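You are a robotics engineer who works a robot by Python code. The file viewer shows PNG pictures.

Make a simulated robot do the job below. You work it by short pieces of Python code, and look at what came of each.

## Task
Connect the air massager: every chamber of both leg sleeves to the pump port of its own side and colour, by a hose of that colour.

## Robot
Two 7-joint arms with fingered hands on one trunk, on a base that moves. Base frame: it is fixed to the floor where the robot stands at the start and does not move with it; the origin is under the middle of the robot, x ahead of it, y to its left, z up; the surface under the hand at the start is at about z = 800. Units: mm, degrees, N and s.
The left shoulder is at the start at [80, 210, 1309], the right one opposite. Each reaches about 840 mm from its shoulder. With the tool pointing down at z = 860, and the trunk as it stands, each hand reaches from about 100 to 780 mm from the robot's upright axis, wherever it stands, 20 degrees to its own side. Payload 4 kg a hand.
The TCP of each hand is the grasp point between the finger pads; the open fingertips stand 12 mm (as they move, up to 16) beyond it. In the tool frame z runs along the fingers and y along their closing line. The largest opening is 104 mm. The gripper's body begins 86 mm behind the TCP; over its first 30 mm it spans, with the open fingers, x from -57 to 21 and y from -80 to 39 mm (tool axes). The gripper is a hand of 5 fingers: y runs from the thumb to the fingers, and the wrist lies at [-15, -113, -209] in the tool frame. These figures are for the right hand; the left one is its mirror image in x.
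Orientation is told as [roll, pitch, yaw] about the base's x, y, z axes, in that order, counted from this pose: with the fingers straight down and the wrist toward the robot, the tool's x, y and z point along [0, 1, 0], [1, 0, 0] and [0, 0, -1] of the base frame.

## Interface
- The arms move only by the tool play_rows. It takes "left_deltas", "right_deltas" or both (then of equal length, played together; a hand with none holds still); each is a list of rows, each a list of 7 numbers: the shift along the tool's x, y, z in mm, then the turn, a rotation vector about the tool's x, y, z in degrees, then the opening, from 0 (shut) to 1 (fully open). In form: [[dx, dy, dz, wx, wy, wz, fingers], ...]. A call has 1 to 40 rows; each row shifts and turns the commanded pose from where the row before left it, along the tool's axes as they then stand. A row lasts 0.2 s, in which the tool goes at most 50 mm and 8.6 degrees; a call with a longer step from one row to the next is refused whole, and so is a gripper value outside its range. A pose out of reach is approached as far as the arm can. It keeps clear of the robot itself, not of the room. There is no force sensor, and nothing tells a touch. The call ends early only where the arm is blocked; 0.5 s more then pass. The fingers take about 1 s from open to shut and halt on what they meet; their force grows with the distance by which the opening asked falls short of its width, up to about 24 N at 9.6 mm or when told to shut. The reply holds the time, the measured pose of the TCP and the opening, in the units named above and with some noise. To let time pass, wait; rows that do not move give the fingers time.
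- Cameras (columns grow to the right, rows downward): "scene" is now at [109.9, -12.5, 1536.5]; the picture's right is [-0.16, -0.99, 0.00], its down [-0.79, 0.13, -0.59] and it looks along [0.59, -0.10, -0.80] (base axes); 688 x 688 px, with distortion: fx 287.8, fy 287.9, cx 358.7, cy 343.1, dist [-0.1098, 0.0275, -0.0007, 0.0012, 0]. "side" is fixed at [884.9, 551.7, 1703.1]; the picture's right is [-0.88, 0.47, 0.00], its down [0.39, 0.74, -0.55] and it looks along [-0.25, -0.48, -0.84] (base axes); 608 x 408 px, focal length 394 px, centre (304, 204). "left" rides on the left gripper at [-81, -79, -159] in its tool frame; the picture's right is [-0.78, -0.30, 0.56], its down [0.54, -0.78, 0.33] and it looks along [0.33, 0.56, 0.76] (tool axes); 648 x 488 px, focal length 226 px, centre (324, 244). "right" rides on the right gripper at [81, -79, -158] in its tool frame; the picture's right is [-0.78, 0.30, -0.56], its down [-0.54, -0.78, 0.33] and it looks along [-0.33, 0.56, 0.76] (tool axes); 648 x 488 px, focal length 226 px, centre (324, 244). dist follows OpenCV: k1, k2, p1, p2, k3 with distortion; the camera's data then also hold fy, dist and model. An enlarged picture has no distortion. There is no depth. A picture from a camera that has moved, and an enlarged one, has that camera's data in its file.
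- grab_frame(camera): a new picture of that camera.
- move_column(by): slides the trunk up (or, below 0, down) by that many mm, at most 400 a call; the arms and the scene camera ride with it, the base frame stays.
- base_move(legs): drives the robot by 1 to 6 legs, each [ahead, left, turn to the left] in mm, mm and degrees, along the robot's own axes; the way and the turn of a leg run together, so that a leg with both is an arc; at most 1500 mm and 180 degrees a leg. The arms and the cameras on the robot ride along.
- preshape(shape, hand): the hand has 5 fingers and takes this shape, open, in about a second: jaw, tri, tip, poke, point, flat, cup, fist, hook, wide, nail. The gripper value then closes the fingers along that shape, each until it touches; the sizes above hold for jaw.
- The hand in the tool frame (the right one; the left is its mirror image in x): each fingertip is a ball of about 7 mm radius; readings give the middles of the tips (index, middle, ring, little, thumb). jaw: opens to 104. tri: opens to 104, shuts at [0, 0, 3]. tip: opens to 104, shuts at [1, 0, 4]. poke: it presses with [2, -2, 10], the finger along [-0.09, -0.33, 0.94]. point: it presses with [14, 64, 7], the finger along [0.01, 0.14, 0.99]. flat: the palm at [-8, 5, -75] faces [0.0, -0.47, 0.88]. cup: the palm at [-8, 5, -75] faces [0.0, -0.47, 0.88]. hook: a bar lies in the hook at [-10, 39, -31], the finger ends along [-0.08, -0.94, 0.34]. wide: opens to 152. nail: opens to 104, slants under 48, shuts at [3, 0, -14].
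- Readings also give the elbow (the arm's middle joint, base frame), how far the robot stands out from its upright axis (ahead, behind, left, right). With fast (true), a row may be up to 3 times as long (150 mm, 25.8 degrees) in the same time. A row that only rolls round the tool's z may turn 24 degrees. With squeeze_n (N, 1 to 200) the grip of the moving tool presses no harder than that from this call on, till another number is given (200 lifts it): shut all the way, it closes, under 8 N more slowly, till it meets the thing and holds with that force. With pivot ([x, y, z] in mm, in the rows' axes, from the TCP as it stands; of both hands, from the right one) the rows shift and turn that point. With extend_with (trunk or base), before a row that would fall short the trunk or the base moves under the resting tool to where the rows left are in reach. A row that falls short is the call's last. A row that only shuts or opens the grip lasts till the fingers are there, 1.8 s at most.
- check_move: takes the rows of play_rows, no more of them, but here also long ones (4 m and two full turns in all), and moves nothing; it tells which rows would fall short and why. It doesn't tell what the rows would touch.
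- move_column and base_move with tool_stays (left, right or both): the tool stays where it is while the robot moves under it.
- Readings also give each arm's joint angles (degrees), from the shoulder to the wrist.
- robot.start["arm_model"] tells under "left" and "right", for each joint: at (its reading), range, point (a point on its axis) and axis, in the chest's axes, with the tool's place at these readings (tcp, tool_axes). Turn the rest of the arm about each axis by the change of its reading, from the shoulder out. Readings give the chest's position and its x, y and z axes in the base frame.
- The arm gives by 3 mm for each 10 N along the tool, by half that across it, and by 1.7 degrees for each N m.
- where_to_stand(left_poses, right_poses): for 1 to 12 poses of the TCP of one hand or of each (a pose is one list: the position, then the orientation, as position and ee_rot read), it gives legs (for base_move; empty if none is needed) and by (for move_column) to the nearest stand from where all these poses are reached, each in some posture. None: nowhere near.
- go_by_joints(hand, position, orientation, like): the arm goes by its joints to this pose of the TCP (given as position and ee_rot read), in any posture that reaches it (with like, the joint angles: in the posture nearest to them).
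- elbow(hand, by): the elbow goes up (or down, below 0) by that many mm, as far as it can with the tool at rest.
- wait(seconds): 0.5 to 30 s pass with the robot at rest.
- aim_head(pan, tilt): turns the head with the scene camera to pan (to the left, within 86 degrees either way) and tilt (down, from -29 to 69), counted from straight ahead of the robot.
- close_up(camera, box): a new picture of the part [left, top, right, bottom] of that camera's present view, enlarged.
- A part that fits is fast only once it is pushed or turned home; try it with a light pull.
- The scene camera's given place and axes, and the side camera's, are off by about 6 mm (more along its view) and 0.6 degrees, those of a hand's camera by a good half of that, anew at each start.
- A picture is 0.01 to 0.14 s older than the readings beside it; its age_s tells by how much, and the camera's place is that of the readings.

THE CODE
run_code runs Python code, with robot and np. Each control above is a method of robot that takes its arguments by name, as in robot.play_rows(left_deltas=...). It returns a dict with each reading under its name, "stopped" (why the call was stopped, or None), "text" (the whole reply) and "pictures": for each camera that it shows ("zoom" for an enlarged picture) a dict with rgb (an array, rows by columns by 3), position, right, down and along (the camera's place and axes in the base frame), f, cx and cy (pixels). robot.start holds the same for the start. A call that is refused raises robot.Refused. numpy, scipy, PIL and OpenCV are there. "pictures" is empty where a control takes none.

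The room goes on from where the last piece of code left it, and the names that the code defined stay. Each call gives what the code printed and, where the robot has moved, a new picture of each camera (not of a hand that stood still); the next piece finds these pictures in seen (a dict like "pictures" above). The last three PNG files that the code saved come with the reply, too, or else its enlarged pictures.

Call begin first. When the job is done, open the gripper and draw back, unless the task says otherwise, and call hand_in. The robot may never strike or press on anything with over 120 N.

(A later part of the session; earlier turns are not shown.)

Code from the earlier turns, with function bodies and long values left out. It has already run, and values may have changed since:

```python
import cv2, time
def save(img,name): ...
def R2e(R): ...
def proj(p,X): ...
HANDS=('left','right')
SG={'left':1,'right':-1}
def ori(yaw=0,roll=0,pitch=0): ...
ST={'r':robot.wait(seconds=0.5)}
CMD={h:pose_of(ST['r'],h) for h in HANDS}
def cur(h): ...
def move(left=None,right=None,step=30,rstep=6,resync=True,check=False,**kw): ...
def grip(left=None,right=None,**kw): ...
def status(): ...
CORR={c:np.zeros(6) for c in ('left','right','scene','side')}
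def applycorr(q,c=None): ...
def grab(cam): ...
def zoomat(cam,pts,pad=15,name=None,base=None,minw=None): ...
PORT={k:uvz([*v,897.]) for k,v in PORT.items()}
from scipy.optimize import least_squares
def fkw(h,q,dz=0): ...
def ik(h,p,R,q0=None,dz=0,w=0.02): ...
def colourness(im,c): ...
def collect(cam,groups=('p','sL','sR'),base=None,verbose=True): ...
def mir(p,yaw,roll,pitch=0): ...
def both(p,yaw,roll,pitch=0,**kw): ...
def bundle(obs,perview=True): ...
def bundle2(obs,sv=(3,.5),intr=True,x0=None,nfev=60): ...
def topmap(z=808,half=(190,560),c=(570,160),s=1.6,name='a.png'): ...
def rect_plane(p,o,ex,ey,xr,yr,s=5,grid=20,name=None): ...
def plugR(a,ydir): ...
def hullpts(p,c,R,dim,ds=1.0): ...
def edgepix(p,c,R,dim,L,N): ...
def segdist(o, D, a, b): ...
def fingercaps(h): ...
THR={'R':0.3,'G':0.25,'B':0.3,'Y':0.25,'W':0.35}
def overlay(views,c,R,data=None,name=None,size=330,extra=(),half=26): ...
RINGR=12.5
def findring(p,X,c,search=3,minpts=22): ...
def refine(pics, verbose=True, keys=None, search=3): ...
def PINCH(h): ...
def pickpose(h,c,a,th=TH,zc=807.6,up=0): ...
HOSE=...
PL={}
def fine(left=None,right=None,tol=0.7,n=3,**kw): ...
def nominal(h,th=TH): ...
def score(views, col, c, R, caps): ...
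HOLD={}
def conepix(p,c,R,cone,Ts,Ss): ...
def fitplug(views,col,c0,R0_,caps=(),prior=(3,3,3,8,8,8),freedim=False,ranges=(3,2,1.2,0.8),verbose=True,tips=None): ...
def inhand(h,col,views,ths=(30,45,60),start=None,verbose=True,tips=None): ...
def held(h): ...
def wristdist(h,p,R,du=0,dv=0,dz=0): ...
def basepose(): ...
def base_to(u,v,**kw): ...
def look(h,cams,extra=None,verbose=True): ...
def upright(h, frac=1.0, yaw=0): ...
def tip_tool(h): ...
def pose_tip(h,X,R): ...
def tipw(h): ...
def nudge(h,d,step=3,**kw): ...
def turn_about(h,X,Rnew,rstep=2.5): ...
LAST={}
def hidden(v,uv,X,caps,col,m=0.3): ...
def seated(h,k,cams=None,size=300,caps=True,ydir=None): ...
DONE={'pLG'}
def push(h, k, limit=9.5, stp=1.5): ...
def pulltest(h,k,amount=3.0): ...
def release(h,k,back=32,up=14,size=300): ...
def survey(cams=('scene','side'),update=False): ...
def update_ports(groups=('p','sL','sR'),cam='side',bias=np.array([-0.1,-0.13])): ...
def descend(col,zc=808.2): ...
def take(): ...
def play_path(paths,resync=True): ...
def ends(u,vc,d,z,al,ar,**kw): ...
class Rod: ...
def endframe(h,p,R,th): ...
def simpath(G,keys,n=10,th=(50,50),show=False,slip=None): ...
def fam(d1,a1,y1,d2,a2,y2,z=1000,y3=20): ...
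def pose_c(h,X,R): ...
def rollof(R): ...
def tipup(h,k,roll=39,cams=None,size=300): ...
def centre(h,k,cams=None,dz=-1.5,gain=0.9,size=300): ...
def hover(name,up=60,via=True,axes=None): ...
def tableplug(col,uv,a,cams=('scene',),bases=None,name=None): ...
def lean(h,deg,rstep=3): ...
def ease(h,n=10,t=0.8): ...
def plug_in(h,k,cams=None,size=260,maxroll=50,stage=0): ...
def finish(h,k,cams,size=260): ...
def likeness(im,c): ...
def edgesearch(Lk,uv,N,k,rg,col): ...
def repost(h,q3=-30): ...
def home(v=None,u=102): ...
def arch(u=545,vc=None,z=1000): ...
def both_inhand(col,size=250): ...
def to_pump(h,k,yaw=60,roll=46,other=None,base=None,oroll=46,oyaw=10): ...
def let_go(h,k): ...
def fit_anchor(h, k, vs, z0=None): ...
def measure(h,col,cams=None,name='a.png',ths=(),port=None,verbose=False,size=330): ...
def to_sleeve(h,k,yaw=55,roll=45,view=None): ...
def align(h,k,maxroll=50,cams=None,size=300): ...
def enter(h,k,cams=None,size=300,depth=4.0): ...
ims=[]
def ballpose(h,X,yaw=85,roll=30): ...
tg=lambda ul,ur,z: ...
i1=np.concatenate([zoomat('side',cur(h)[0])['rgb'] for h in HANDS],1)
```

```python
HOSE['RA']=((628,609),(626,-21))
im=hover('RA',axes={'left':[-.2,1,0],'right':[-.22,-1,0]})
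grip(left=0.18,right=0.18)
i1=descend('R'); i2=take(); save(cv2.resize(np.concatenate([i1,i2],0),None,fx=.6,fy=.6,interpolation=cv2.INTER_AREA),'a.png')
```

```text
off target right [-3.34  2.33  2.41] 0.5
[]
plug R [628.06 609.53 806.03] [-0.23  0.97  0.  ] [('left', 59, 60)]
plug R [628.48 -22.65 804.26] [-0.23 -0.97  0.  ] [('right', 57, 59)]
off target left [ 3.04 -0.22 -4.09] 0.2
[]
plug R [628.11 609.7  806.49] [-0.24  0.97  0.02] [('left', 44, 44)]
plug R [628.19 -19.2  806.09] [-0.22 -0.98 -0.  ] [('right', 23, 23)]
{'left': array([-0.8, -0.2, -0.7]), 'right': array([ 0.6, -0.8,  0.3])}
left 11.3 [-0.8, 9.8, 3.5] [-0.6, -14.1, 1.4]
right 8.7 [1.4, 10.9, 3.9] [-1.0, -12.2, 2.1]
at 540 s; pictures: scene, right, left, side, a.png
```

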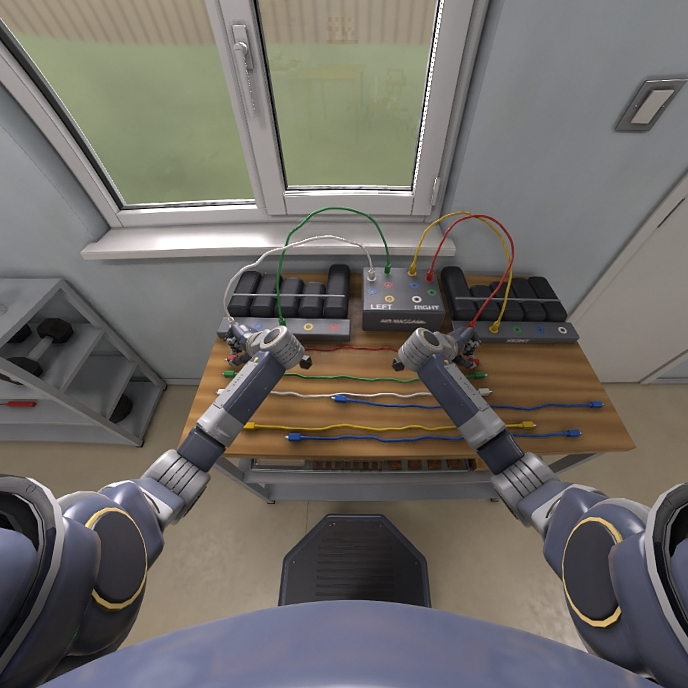

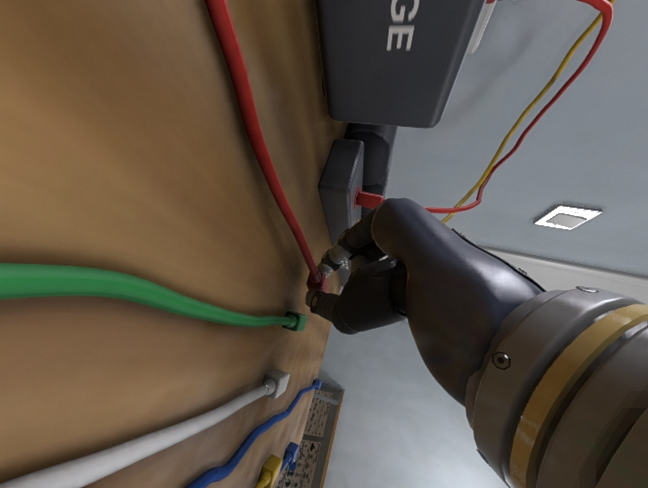

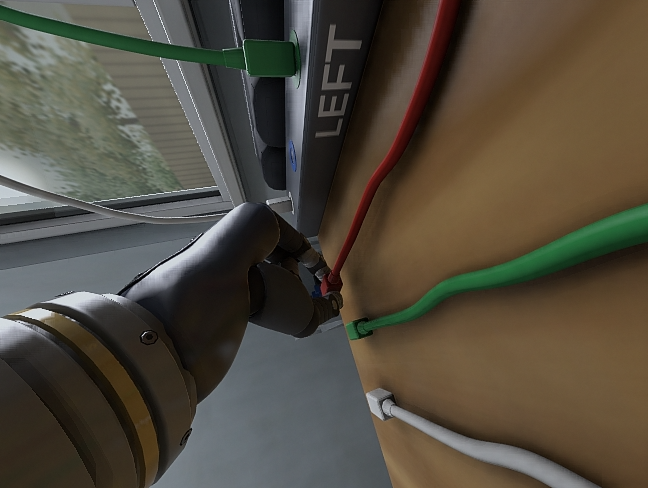

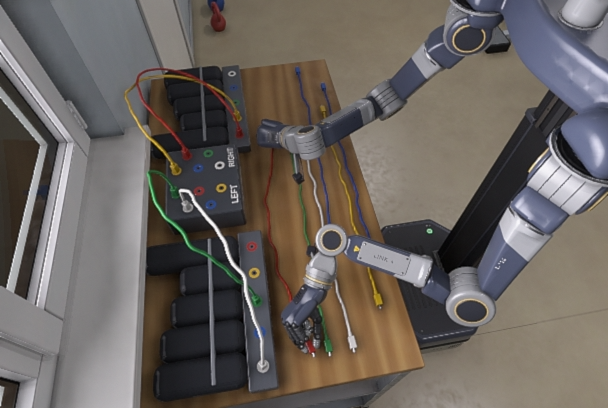

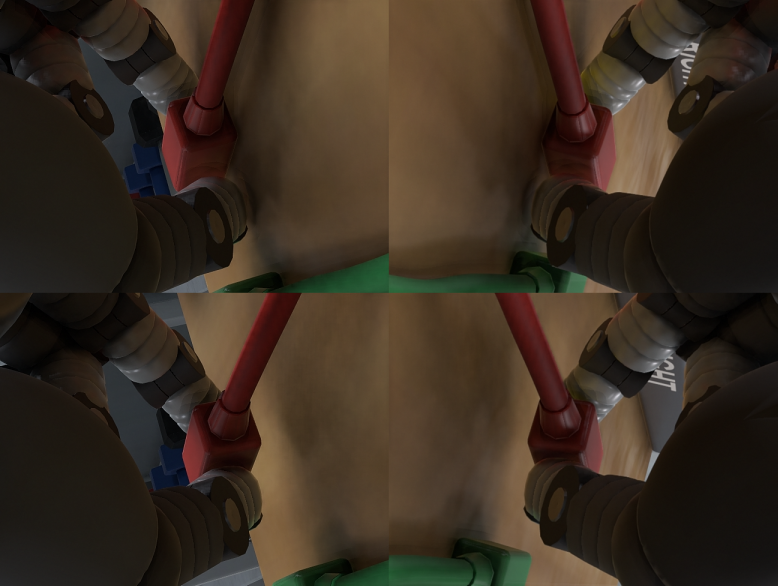

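```python
h='right';k='pLR'
if arch():
    both_inhand('R')
    im=to_pump(h,k,other=[660,430,940]); status()
```

```text
left [('left', 7, 14), ('scene', 22, 33), ('side', 13, 18)] c_tool [-3.09 -1.78  1.62] theta 43.7 a_y -11.4 axis [-0.17 -0.11 -0.98] tip [541.44 428.52 978.77]
right [('right', 1, 14), ('scene', 21, 31), ('side', 31, 37)] c_tool [-1.9  -0.21  5.9 ] theta 43.4 a_y -2.0 axis [-0.02  0.05 -1.  ] tip [546.98 137.05 972.12]
base [ 98.1 295.1   0.5]
p 9 shift [-0.03  0.03  0.  ] res 0.06
off target left [ 0.8   1.52 -2.7 ] 0.3
[]
right [8, 26, 0, 12]  c_tool [-0.2  2.8  6.4] theta 47.8 axis [ 0.12 -0.07 -0.99] tip-port [-4.1 -1.  41.7] cmd-cur [0. 0. 0.]
left [660.8  431.52 937.3 ] rpy [-45.7  -0.1  10. ] w 9.8 q [-26.8, 30.0, 48.7, 98.4, 23.4, -85.3, 6.4] elbow [295.71 432.87 923.6 ]
right [830.47 200.55 953.9 ] rpy [ 46.2   0.  -59.9] w 8.3 q [-38.8, 51.3, 43.5, 67.2, -48.8, -51.2, 77.2] elbow [348.68 241.36 989.2 ]
chest [ 104.3   296.76 1187.3 ] t 557.3
at 558 s; pictures: scene, right, left, side, a.png
```

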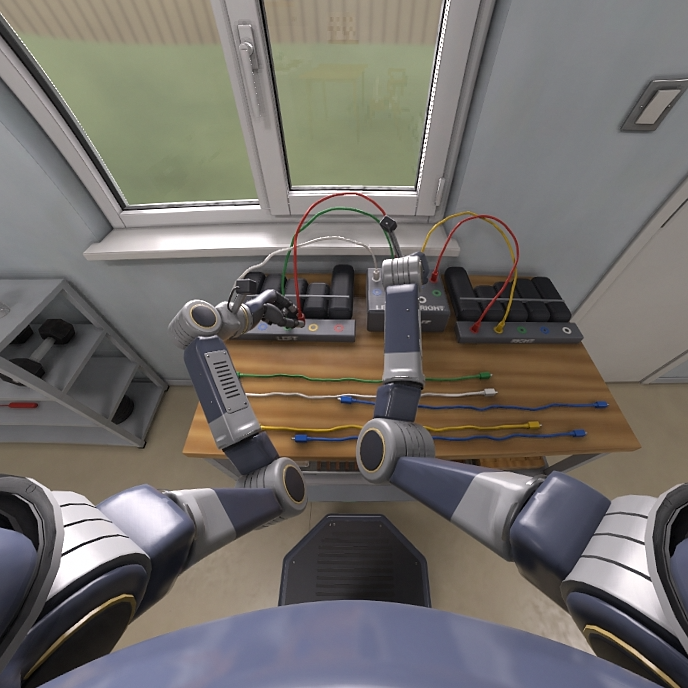

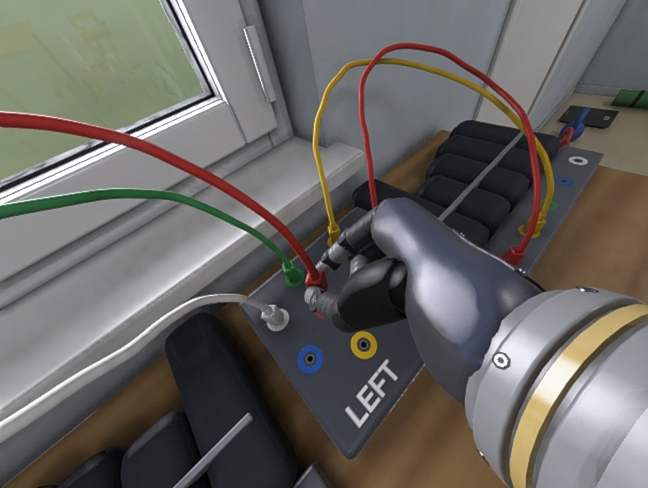

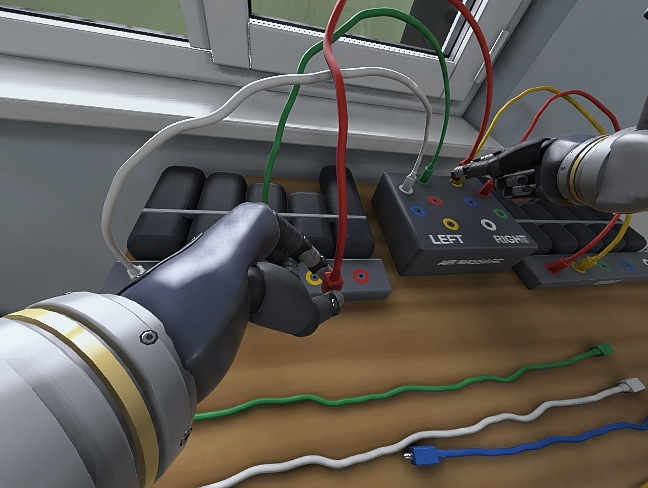

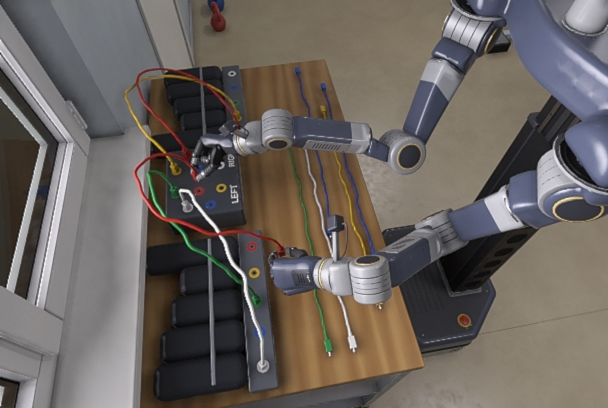

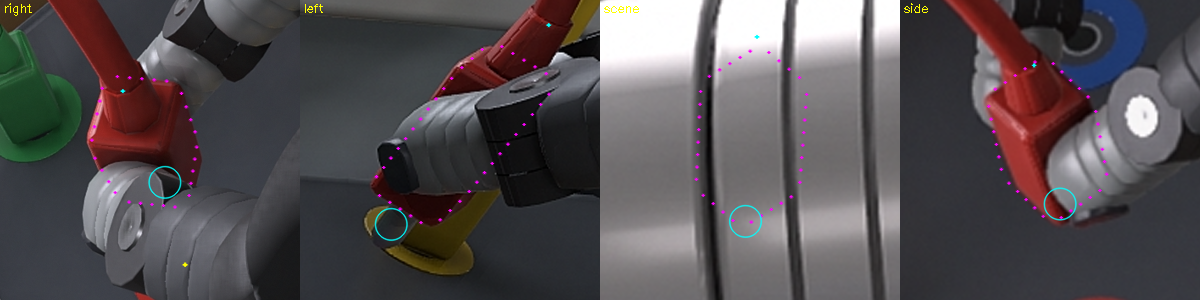

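```python
cams=('right','left','side')
ok=plug_in(h,k,cams); print(ok)
if ok: let_go(h,k)
```

```text
hand [ 42.22   7.13 -60.15]
right [7, 18, 17]  c_tool [-0.3  1.8  6.2] theta 44.3 axis [-0.14  0.11 -0.98] tip-port [-4.2  3.3 10.2] cmd-cur [0. 0. 0.]
right [11, 25, 28]  c_tool [2.6 2.  7. ] theta 42.8 axis [-0.18  0.14 -0.97] tip-port [-1.4  1.2  2.9] cmd-cur [1.9 1.1 1.4]
right [11, 24, 22]  c_tool [ 0.6 -0.4  6.5] theta 38.4 axis [-0.25  0.11 -0.96] tip-port [-4.2  0.6  3.8] cmd-cur [1.  1.7 0. ]
right [16, 24, 18]  c_tool [-0.5 -1.   4.3] theta 37.5 axis [-0.25  0.07 -0.97] tip-port [-2.2 -1.2  1.8] cmd-cur [-0.9  1.6  1.9]
right [18, 26, 16]  c_tool [-0.5 -1.   4.4] theta 37.2 axis [-0.25  0.06 -0.97] tip-port [-2.  -1.   1.9] cmd-cur [0.1 1.9 1.8]
right [15, 25, 18]  c_tool [-1.5  0.3  5.7] theta 36.2 axis [-0.26  0.05 -0.96] tip-port [-0.5 -0.7  1.9] cmd-cur [0.  0.9 0.1]
right [21, 16, 17]  c_tool [-0.   0.3  5.1] theta 35.7 axis [-0.29  0.09 -0.95] tip-port [ 0.3 -0.3 -2.7] cmd-cur [-0.3  2.  -4. ]
anchored [('right', 7, 11), ('left', 12, 20), ('side', 13, 13)] tip-port [-0.22  0.16 -5.36] axis [-0.09  0.05 -1.  ]
right [6, 17, 15]  c_tool [-1.3 -0.3  5.6] theta 45.6 axis [-0.11  0.14 -0.98] tip-port [-1.1  3.  -4.8] cmd-cur [-1.9  2.1 -3.7]
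not in the hole
False
at 583 s; pictures: scene, right, side, a.png
```

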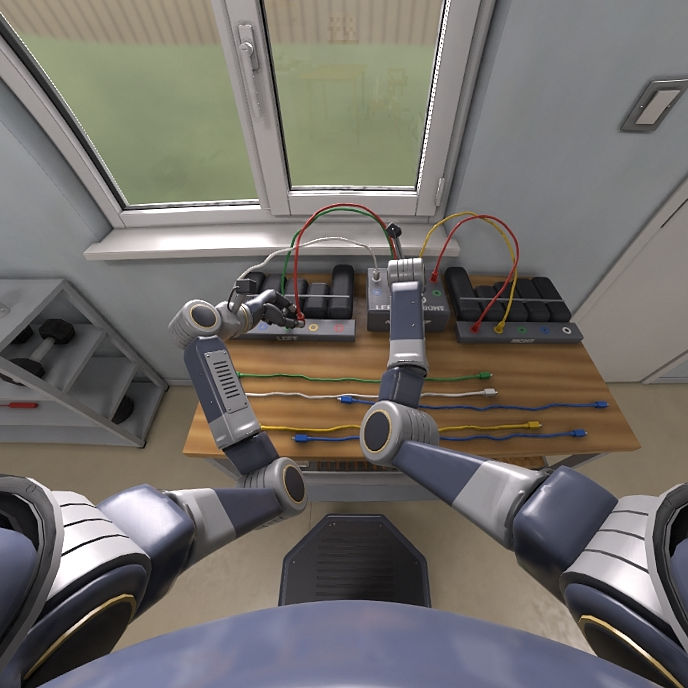

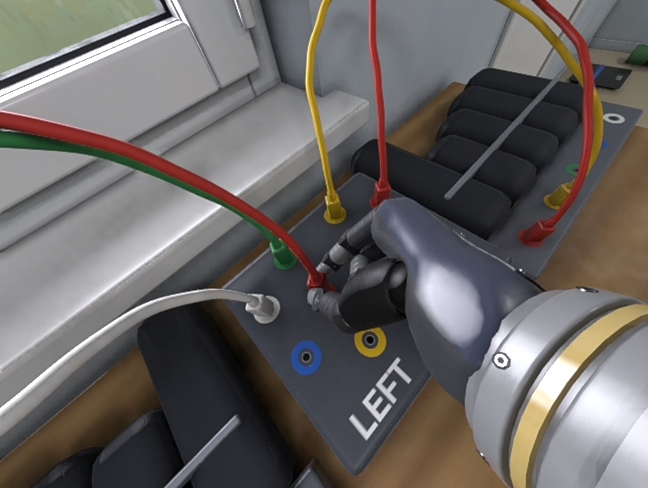

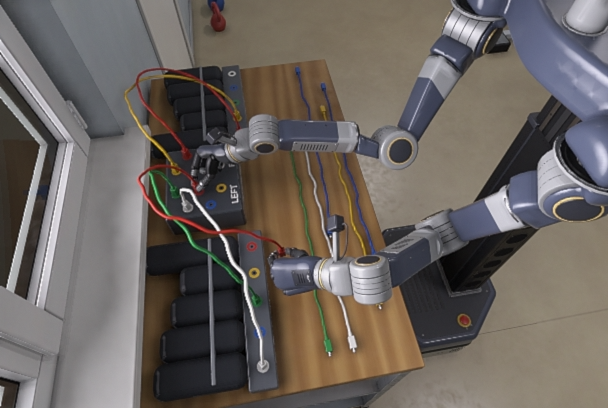

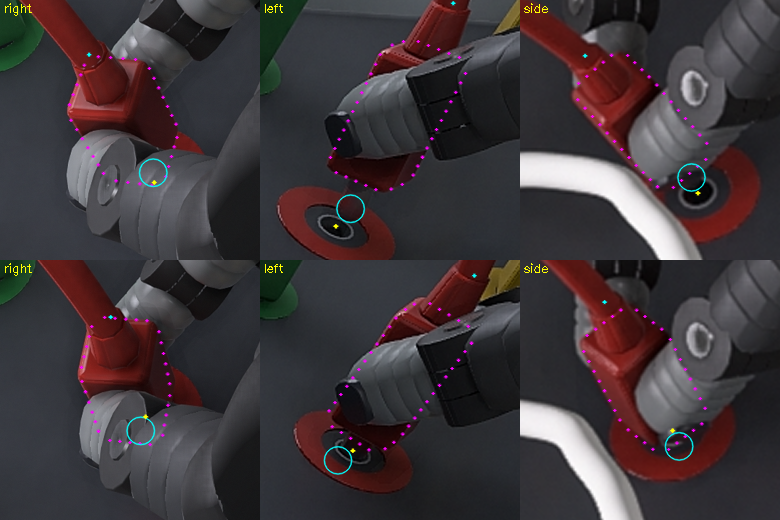

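```python
import inspect
ANCH=[0.72]
def measure(h,col,cams=None,name='a.png',ths=(),port=None,verbose=False,size=330):
    vs=look(h,cams or (h,'left' if h=='right' else 'right','scene','side'),verbose=verbose); LAST['vs']=vs
    caps=fingercaps(h); best=None; p,Rt=cur(h)
    for c0,R0_ in ([held(h)] if h in HOLD else [])+[nominal(h,t) for t in ths]:
        c,R,d=fitplug(vs,col,c0,R0_,caps,prior=(4,1.5,4,6,12,6),ranges=(4,3,2,1.2,.8,.8),verbose=False); s=sum(a[1] for a in d)
        if best is None or s>best[0]: best=(s,c,R,d)
    s,c,R,d=best; HOLD[h]=(Rt.T@(c-p),Rt.T@R); tag=''
    if port:
        e=tipw(h)-PORT[port]
        if e[2]<-2.5 and 1.0<np.linalg.norm(e[:2])<4.5:
            c2,R2,s2=fit_anchor(h,port,vs,z0=(e[2],e[2]+1.5))
            if s2>=(ANCH[0] if e[2]<-3.5 else .88)*s: c,R=c2,R2; HOLD[h]=(Rt.T@(c-p),Rt.T@R); tag='(anchored)'
    a=HOLD[h][1][:,0]
    print(h,[x[1] for x in d],tag,'c_tool',HOLD[h][0].round(1),'theta',np.degrees(np.arctan2(a[2],a[0]*SG[h])).round(1),'axis',R[:,0],*(('tip-port',(tipw(h)-PORT[port]).round(1),'cmd-cur',(CMD[h][0]-p).round(1)) if port else ()))
    return overlay(vs,c,R,name=name,size=size,extra=[PORT[port]] if port else [])
ok=plug_in(h,k,cams,stage=2); print(ok)
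if ok: let_go(h,k)
```

```text
anchored [('right', 7, 10), ('left', 10, 14), ('side', 14, 14)] tip-port [-0.2   0.15 -4.78] axis [-0.08  0.04 -1.  ]
right [8, 12, 13] (anchored) c_tool [-1.2  0.3  5.2] theta 44.4 axis [-0.08  0.04 -1.  ] tip-port [-0.2  0.1 -4.8] cmd-cur [-1.9  2.1 -3.7]
anchored [('right', 6, 9), ('left', 16, 17), ('side', 15, 16)] tip-port [ 0.05  0.01 -4.24] axis [ 0.01  0.   -1.  ]
right [1, 15, 16] (anchored) c_tool [-0.5 -0.1  4.7] theta 47.8 axis [ 0.01  0.   -1.  ] tip-port [ 0.1  0.  -4.2] cmd-cur [-1.6  2.5 -3.4]
anchored [('right', 6, 9), ('left', 16, 17), ('side', 17, 19)] tip-port [ 0.06 -0.03 -4.37] axis [-0.   -0.02 -1.  ]
right [5, 16, 13] (anchored) c_tool [-0.  -0.3  5. ] theta 46.7 axis [-0.   -0.02 -1.  ] tip-port [ 0.1 -0.  -4.4] cmd-cur [-1.3  2.6 -3.2]
need 5.6 e0 -3.2 [(0.1, -4.6), (1.3, -4.9), (1.7, -6.0), (1.7, -7.5), (2.0, -8.7), (3.2, -9.0), (3.6, -10.1)]
pLR [('right', 10, 11), ('left', 20, 21), ('side', 9, 10)] tip-port [ 2.92 -2.56 -6.35] tilt 2.0 cur z 903.5 cmd-cur [ -1.63   4.49 -10.13]
False
at 590 s; pictures: scene, right, side, a.png
```

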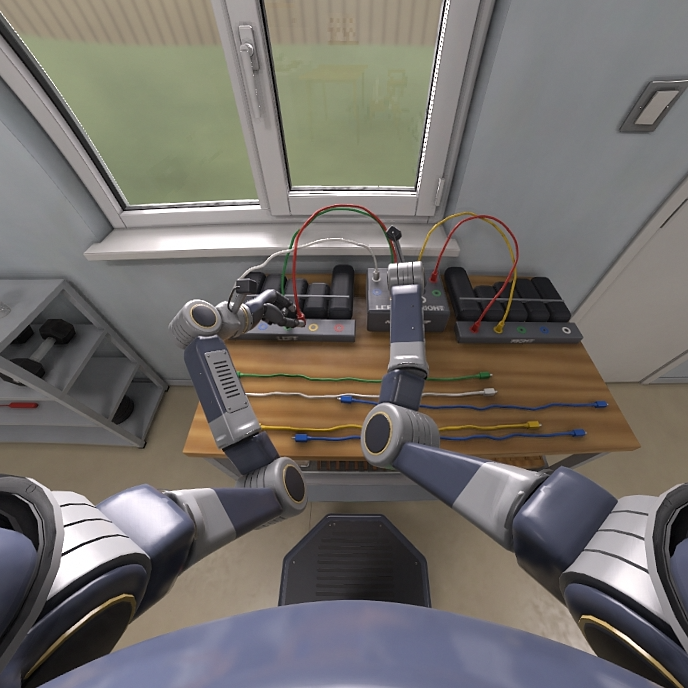

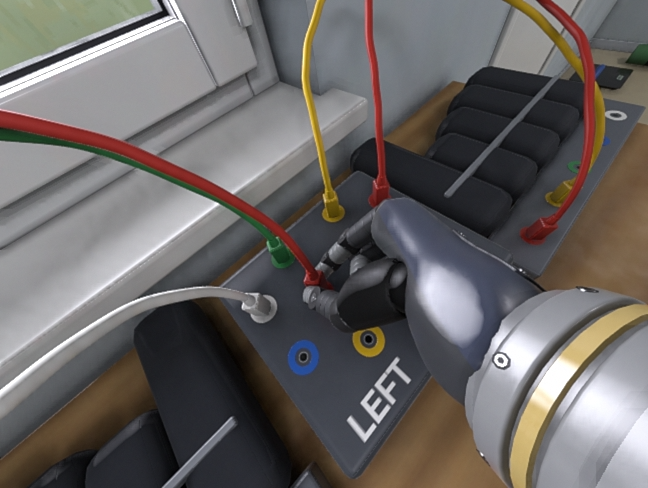

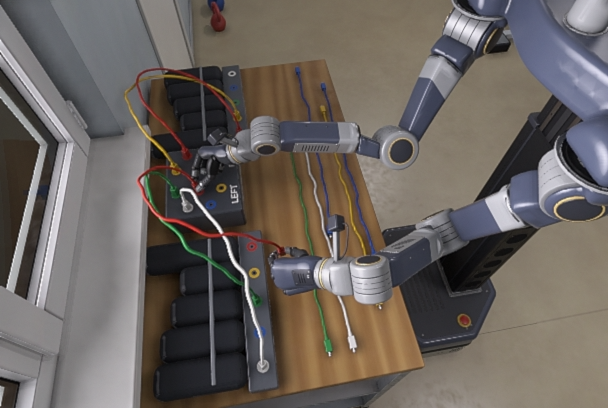

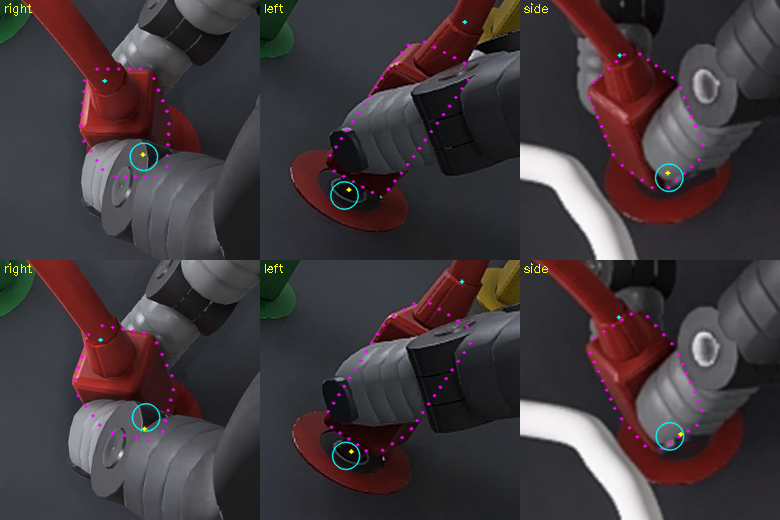

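```python
print(ST['r'][h+'_fingertips'],R2e(cur(h)[1]))
nudge(h,[0.8,-2.5,7],step=2)
vs=look(h,cams,verbose=True); LAST['vs']=vs
c,R,s_=fit_anchor(h,k,vs,z0=(-4,-5.5)); p,Rt=cur(h); HOLD[h]=(Rt.T@(c-p),Rt.T@R); print(HOLD[h],CMD[h][0]-p,ST['r'][h+'_fingertips'])
overlay(vs,c,R,size=500,extra=[PORT[k]],name='a.png')
```

```text
[[1.7, 9.9, 4.2], [-8.0, -1.9, -59.2], [-25.1, -4.0, -65.5], [-37.7, -5.2, -69.9], [2.9, -12.1, 3.5]] [ 43.3   6.4 -60.3]
refine right [-0.5  -1.49  0.04  0.04 -0.03  0.01] 6 rms 0.2
refine left [ 0.88  0.7   0.61 -0.01  0.   -0.01] 14 rms 0.92
refine side [-0.15  0.04  0.44 -0.   -0.01  0.02] 16 rms 1.62
anchored [('right', 7, 7), ('left', 17, 18), ('side', 16, 17)] tip-port [-0.16  0.17 -5.84] axis [-0.06  0.06 -1.  ]
(array([ 1.42, -0.3 ,  4.62]), array([[-0.69,  0.08, -0.72],
       [ 0.04,  1.  ,  0.08],
       [ 0.72,  0.03, -0.69]])) [-0.83  1.99 -3.93] [[1.7, 9.9, 4.2], [-8.0, -1.9, -59.2], [-25.1, -4.0, -65.5], [-37.7, -5.2, -69.9], [0.9, -12.0, 2.0]]
at 596 s; pictures: scene, side, a.png
```

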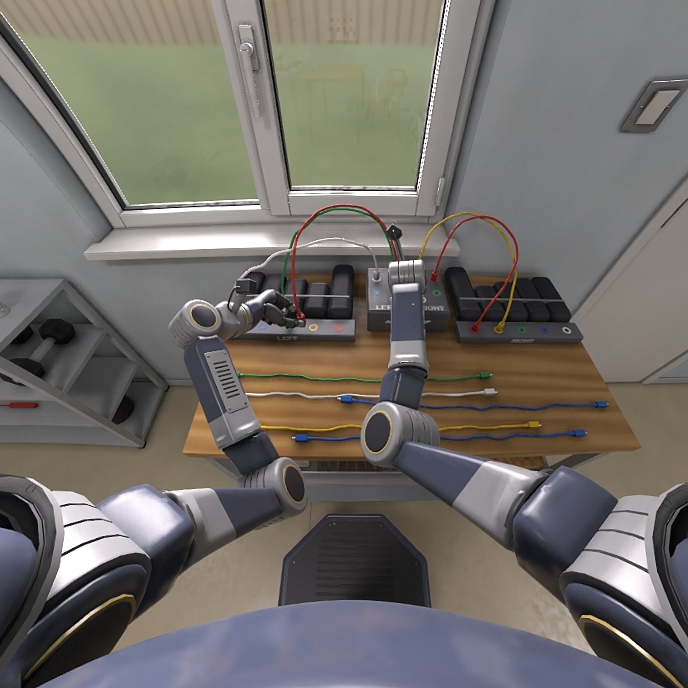

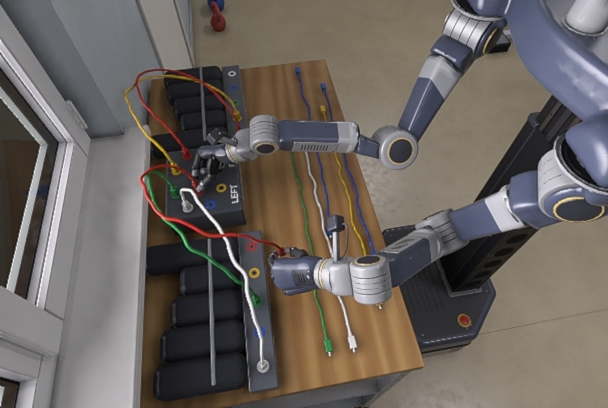

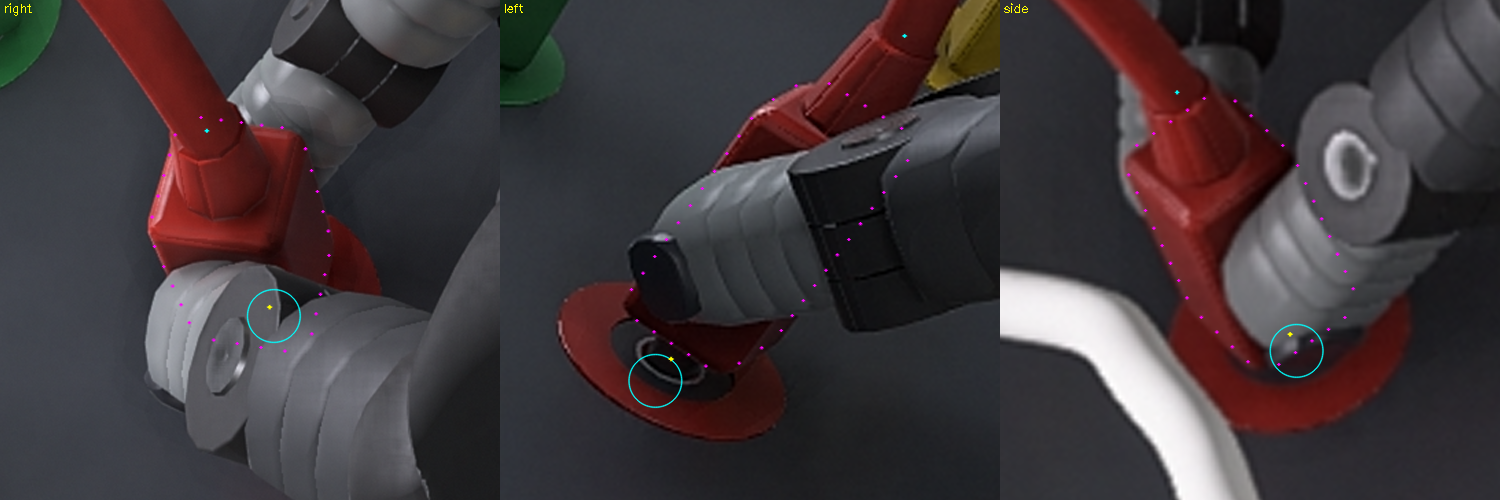

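```python
update_ports()
measure(h,'R',port=k,cams=cams)
i1=centre(h,k,cams,dz=0,gain=0.8)
push(h,k,limit=12.5); i2=seated(h,k,cams=cams); save(np.concatenate([i1,i2],0),'a.png')
```

```text
p 4 shift [-0.06  0.04  0.01] res 0.05
sL 4 shift [-0.07  0.63 -0.09] res 0.1
sR 2 shift [ 0.1   0.47 -0.11] res 0.03
anchored [('right', 8, 8), ('left', 17, 18), ('side', 15, 17)] tip-port [-0.16  0.17 -5.83] axis [-0.06  0.07 -1.  ]
right [8, 17, 10] (anchored) c_tool [ 1.4 -0.3  4.6] theta 46.5 axis [-0.06  0.07 -1.  ] tip-port [-0.2  0.2 -5.8] cmd-cur [-0.8  2.  -3.9]
anchored [('right', 7, 7), ('left', 15, 17), ('side', 14, 16)] tip-port [-0.13  0.19 -5.83] axis [-0.04  0.07 -1.  ]
right [6, 16, 11] (anchored) c_tool [1. 0. 5.] theta 47.2 axis [-0.04  0.07 -1.  ] tip-port [-0.1  0.2 -5.8] cmd-cur [-1.5  3.1 -4.5]
need 4.2 e0 -4.5 [(0.1, -5.9), (0.3, -7.2), (0.7, -8.3), (1.1, -9.4), (3.0, -9.0), (3.1, -10.4), (3.2, -11.8), (3.4, -13.1)]
pLR [('right', 6, 10), ('left', 19, 19), ('side', 17, 17)] tip-port [ -0.36   0.93 -10.75] tilt 6.1 cur z 901.5 cmd-cur [ -1.05   2.21 -13.13]
at 602 s; pictures: scene, right, side, a.png
```

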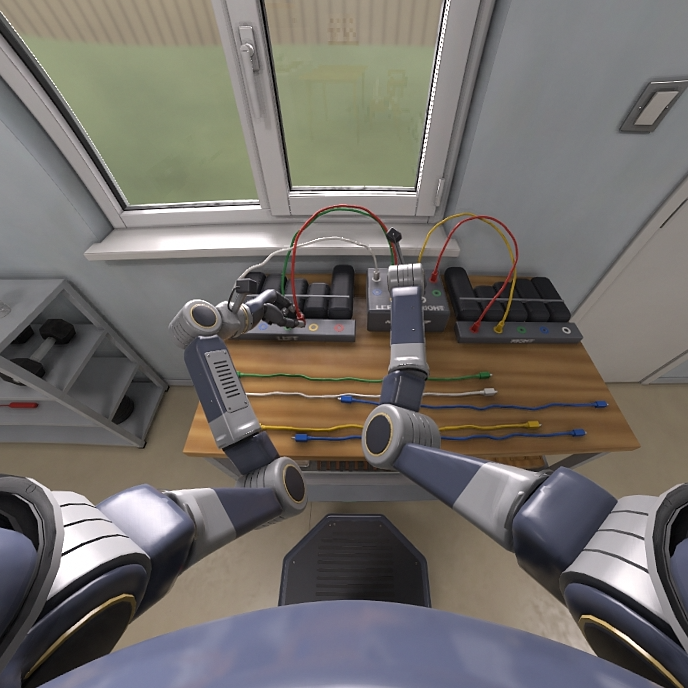

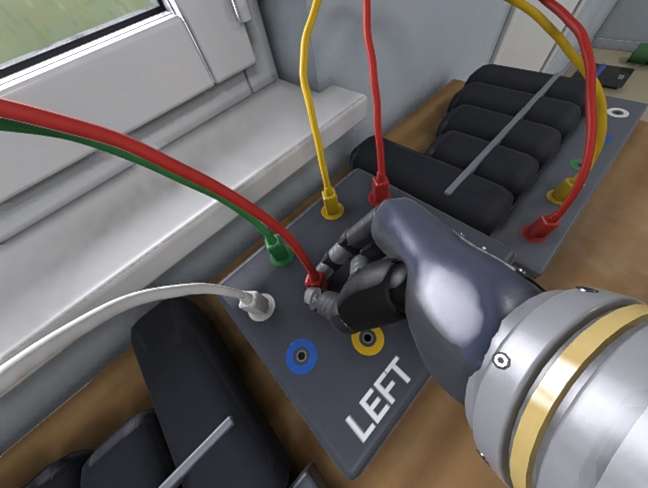

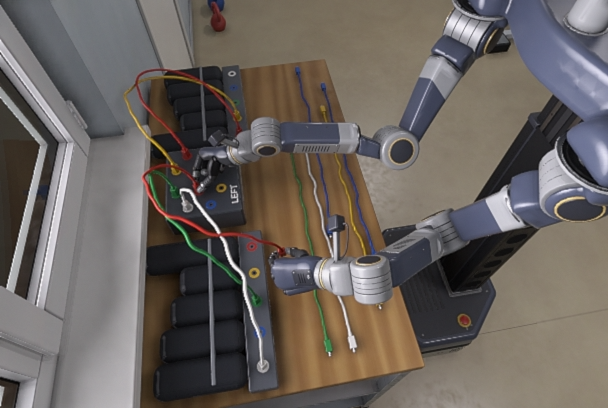

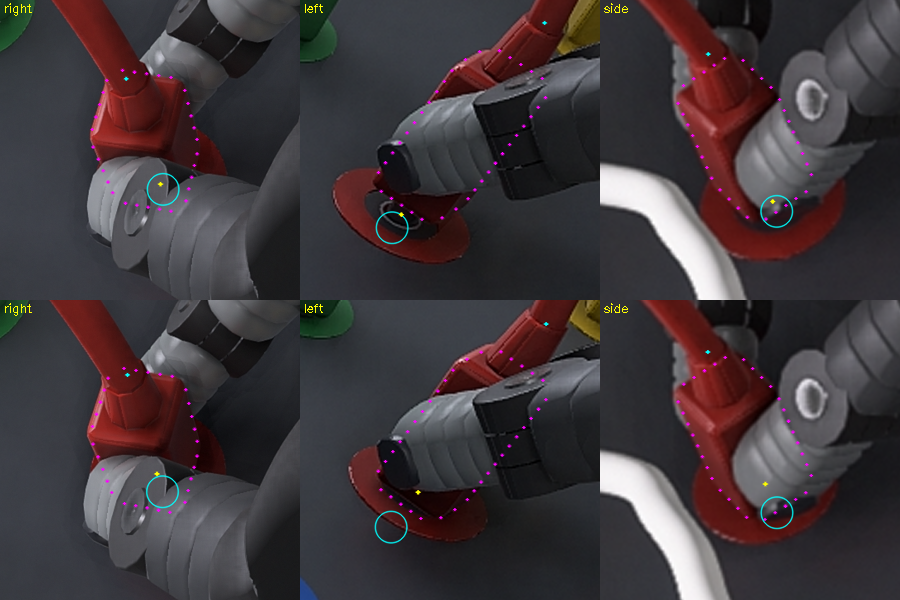

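```python
def refine(pics,verbose=True,keys=None,search=3):
    name=pics[0]['name']
    if name=='side': return pics
    obs=[]
    for z in pics:
        for k in (keys or PORT):
            o=findring(z,PORT[k],k[2],search)
            if o and o['inl']>=34 and abs(o['r']-RINGR)<0.4: obs.append((z,k,o['uv'],0.08 if (o['inl']>62 and k not in DONE) else 0.25))
    sg=np.array([.7,.7,.7,.08,.08,.08])
    def f(x):
        res=[x/sg]
        for z,k,uv,n in obs:
            q=applycorr(z,CORR[name]+x); res.append((proj(q,PORT[k])-uv)*((PORT[k]-q['position'])@q['along'])/q['f']/n)
        return np.concatenate(res)
    s=least_squares(f,np.zeros(6),loss='soft_l1'); s=least_squares(f,s.x,loss='cauchy',f_scale=1.5)
    if verbose: print('refine',name,s.x,len(obs),'med',np.median(np.abs(s.fun[6:])).round(2) if obs else None)
    return [applycorr(z,CORR[name]+s.x) for z in pics]
pulltest(h,k); im=release(h,k,size=420); save(im,'a.png')
```

```text
pull: hand rose 0.9 cmd-cur [-0.3   1.39  3.6 ]
pLR [('left', 38, 42), ('scene', 26, 29), ('side', 11, 15)] tip-port [  1.     0.14 -10.3 ] tilt 3.7 cur z 916.9 cmd-cur [0. 0. 0.]
at 609 s; pictures: scene, right, side, a.png
```

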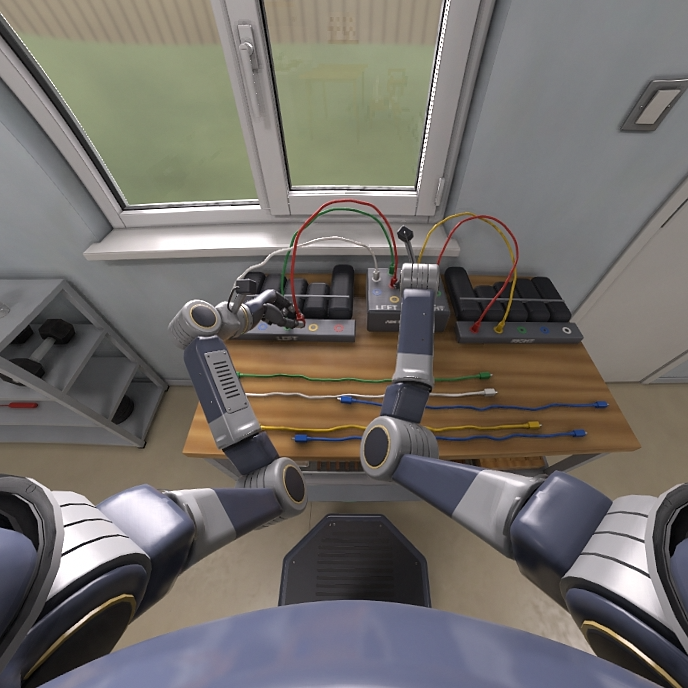

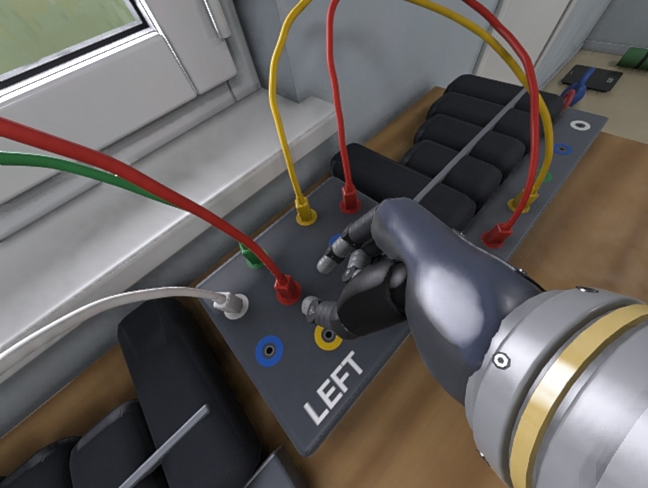

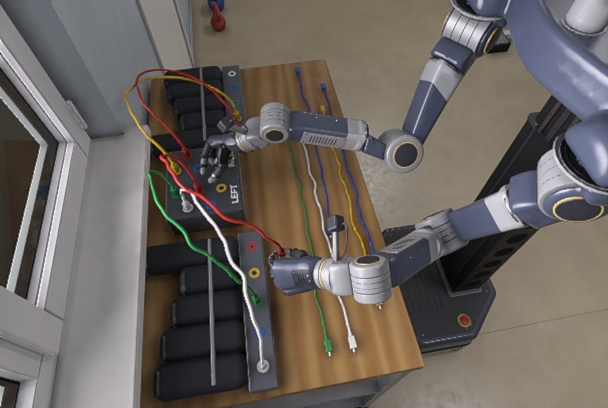

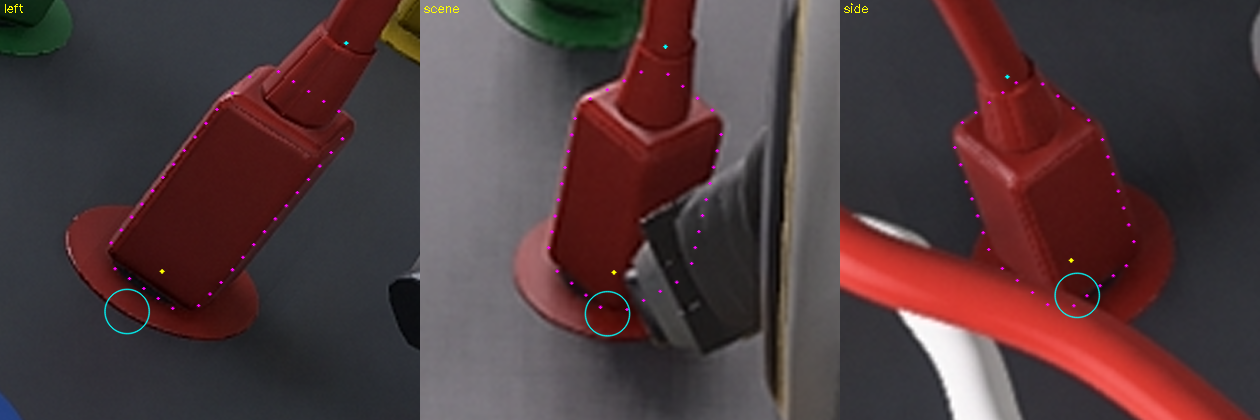

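```python
_lik2=likeness
def likeness(im,c):
    if c=='R':
        im=im.astype(float); return np.minimum((im[...,0]-1.9*im[...,1]+0.85*im[...,2])/(im.mean(-1)+15),0.6)
    return _lik2(im,c)
THR['R']=0.2
h='left';k='sLR'
im=to_sleeve(h,k,yaw=50); status()
```

```text
off target right [ 2.39 -0.76  1.7 ] 0.4
[]
sL 4 shift [-0.01  0.   -0.03] res 0.02
left [18, 52, 6, 21]  c_tool [-1.5  0.9  5.1] theta 53.8 axis [ 0.11 -0.1  -0.99] tip-port [-1.9 -7.2 34.8] cmd-cur [0. 0. 0.]
left [720.52 346.41 890.  ] rpy [-44.8   0.2  50. ] w 9.8 q [-56.9, 30.4, 48.0, 87.4, -36.0, -53.2, 73.9] elbow [242.32 381.66 924.5 ]
right [644.17  78.5  898.8 ] rpy [44.9 -0.2  0.1] w 22.4 q [-9.7, 34.9, 52.6, 85.9, 28.3, -98.5, -17.0] elbow [337.86 131.96 933.4 ]
chest [ 104.08  296.16 1188.3 ] t 620.3
at 620 s; pictures: scene, right, left, side, a.png
```

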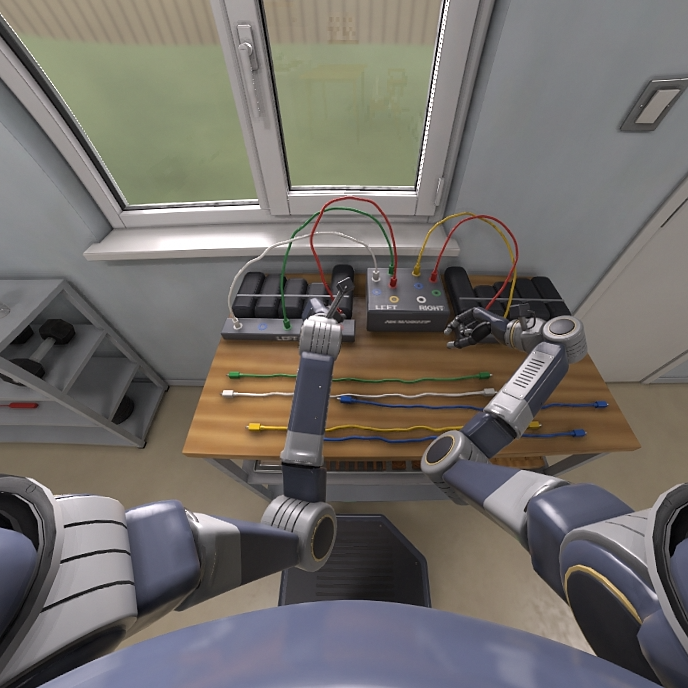

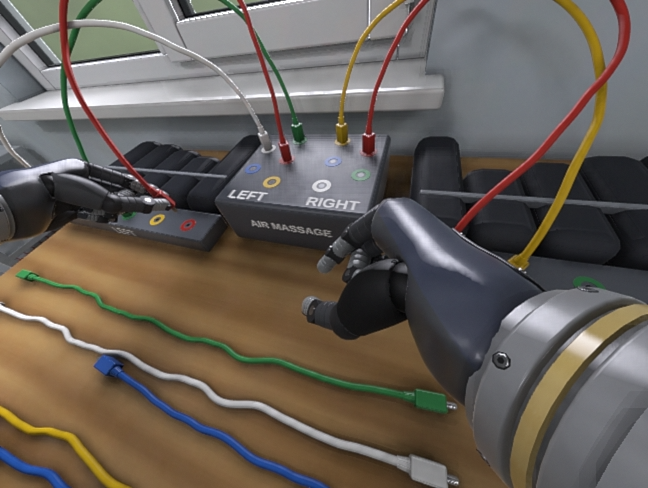

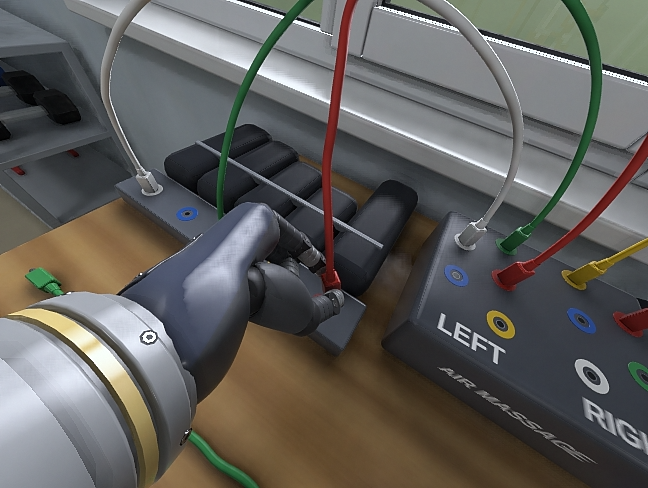

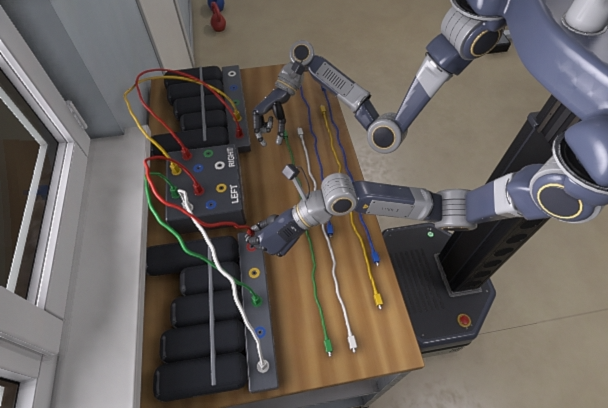

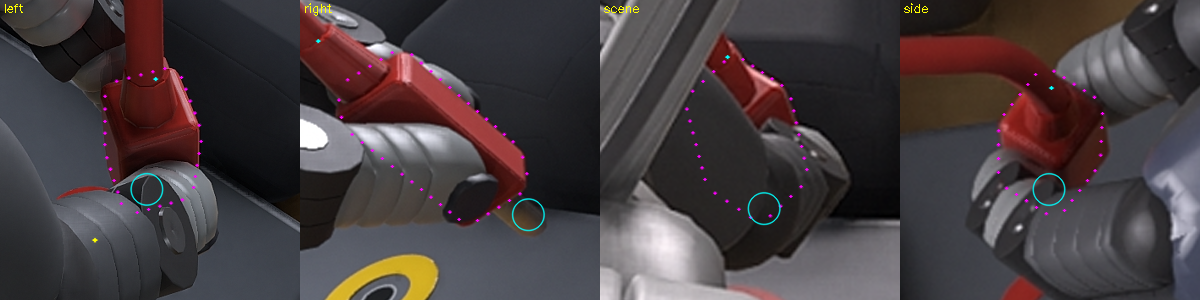

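```python
_push=push
def push(h,k,limit=11.5,stp=1.5): return _push(h,k,limit,stp)
cams=('left','right','side')
ok=plug_in(h,k,cams); print(ok)
if ok: let_go(h,k)
```

```text
hand [-36.24   0.16  50.03]
left [21, 51, 13]  c_tool [-0.6  0.8  6.2] theta 54.2 axis [ 0.01 -0.01 -1.  ] tip-port [-0.   1.1  8.9] cmd-cur [0. 0. 0.]
left [17, 43, 13]  c_tool [-0.3  1.9  5.1] theta 54.2 axis [ 0.01 -0.01 -1.  ] tip-port [-0.5  0.3  3.7] cmd-cur [ 0.6  1.3 -0.2]
left [14, 40, 15]  c_tool [-1.  -0.6  4. ] theta 55.2 axis [-0.01 -0.06 -1.  ] tip-port [ 0.3 -0.1 -4. ] cmd-cur [-2.1 -1.4 -1.9]
left [13, 41, 13]  c_tool [-0.8  1.   5. ] theta 56.8 axis [ 0.03 -0.07 -1.  ] tip-port [ 0.4 -0.1 -4.6] cmd-cur [-0.2 -1.8 -3.8]
need 5.1 e0 -3.5 [(0.2, -4.8), (2.1, -4.4), (2.6, -5.4), (1.5, -8.0), (6.2, -4.8), (6.6, -5.9), (6.2, -7.8), (6.5, -9.0), (8.0, -9.0), (8.4, -10.1), (7.9, -12.1)]
sLR [('left', 12, 14), ('right', 32, 37), ('side', 13, 13)] tip-port [ 0.77  0.62 -9.5 ] tilt 0.9 cur z 843.6 cmd-cur [ -1.37  -2.17 -12.08]
True
pull: hand rose 2.3 cmd-cur [-1.63 -1.08  2.2 ]
sLR [('right', 50, 50), ('scene', 22, 27), ('side', 12, 12)] tip-port [-0.12  0.49 -9.98] tilt 1.1 cur z 860.4 cmd-cur [0. 0. 0.]
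at 637 s; pictures: scene, left, side, a.png
```

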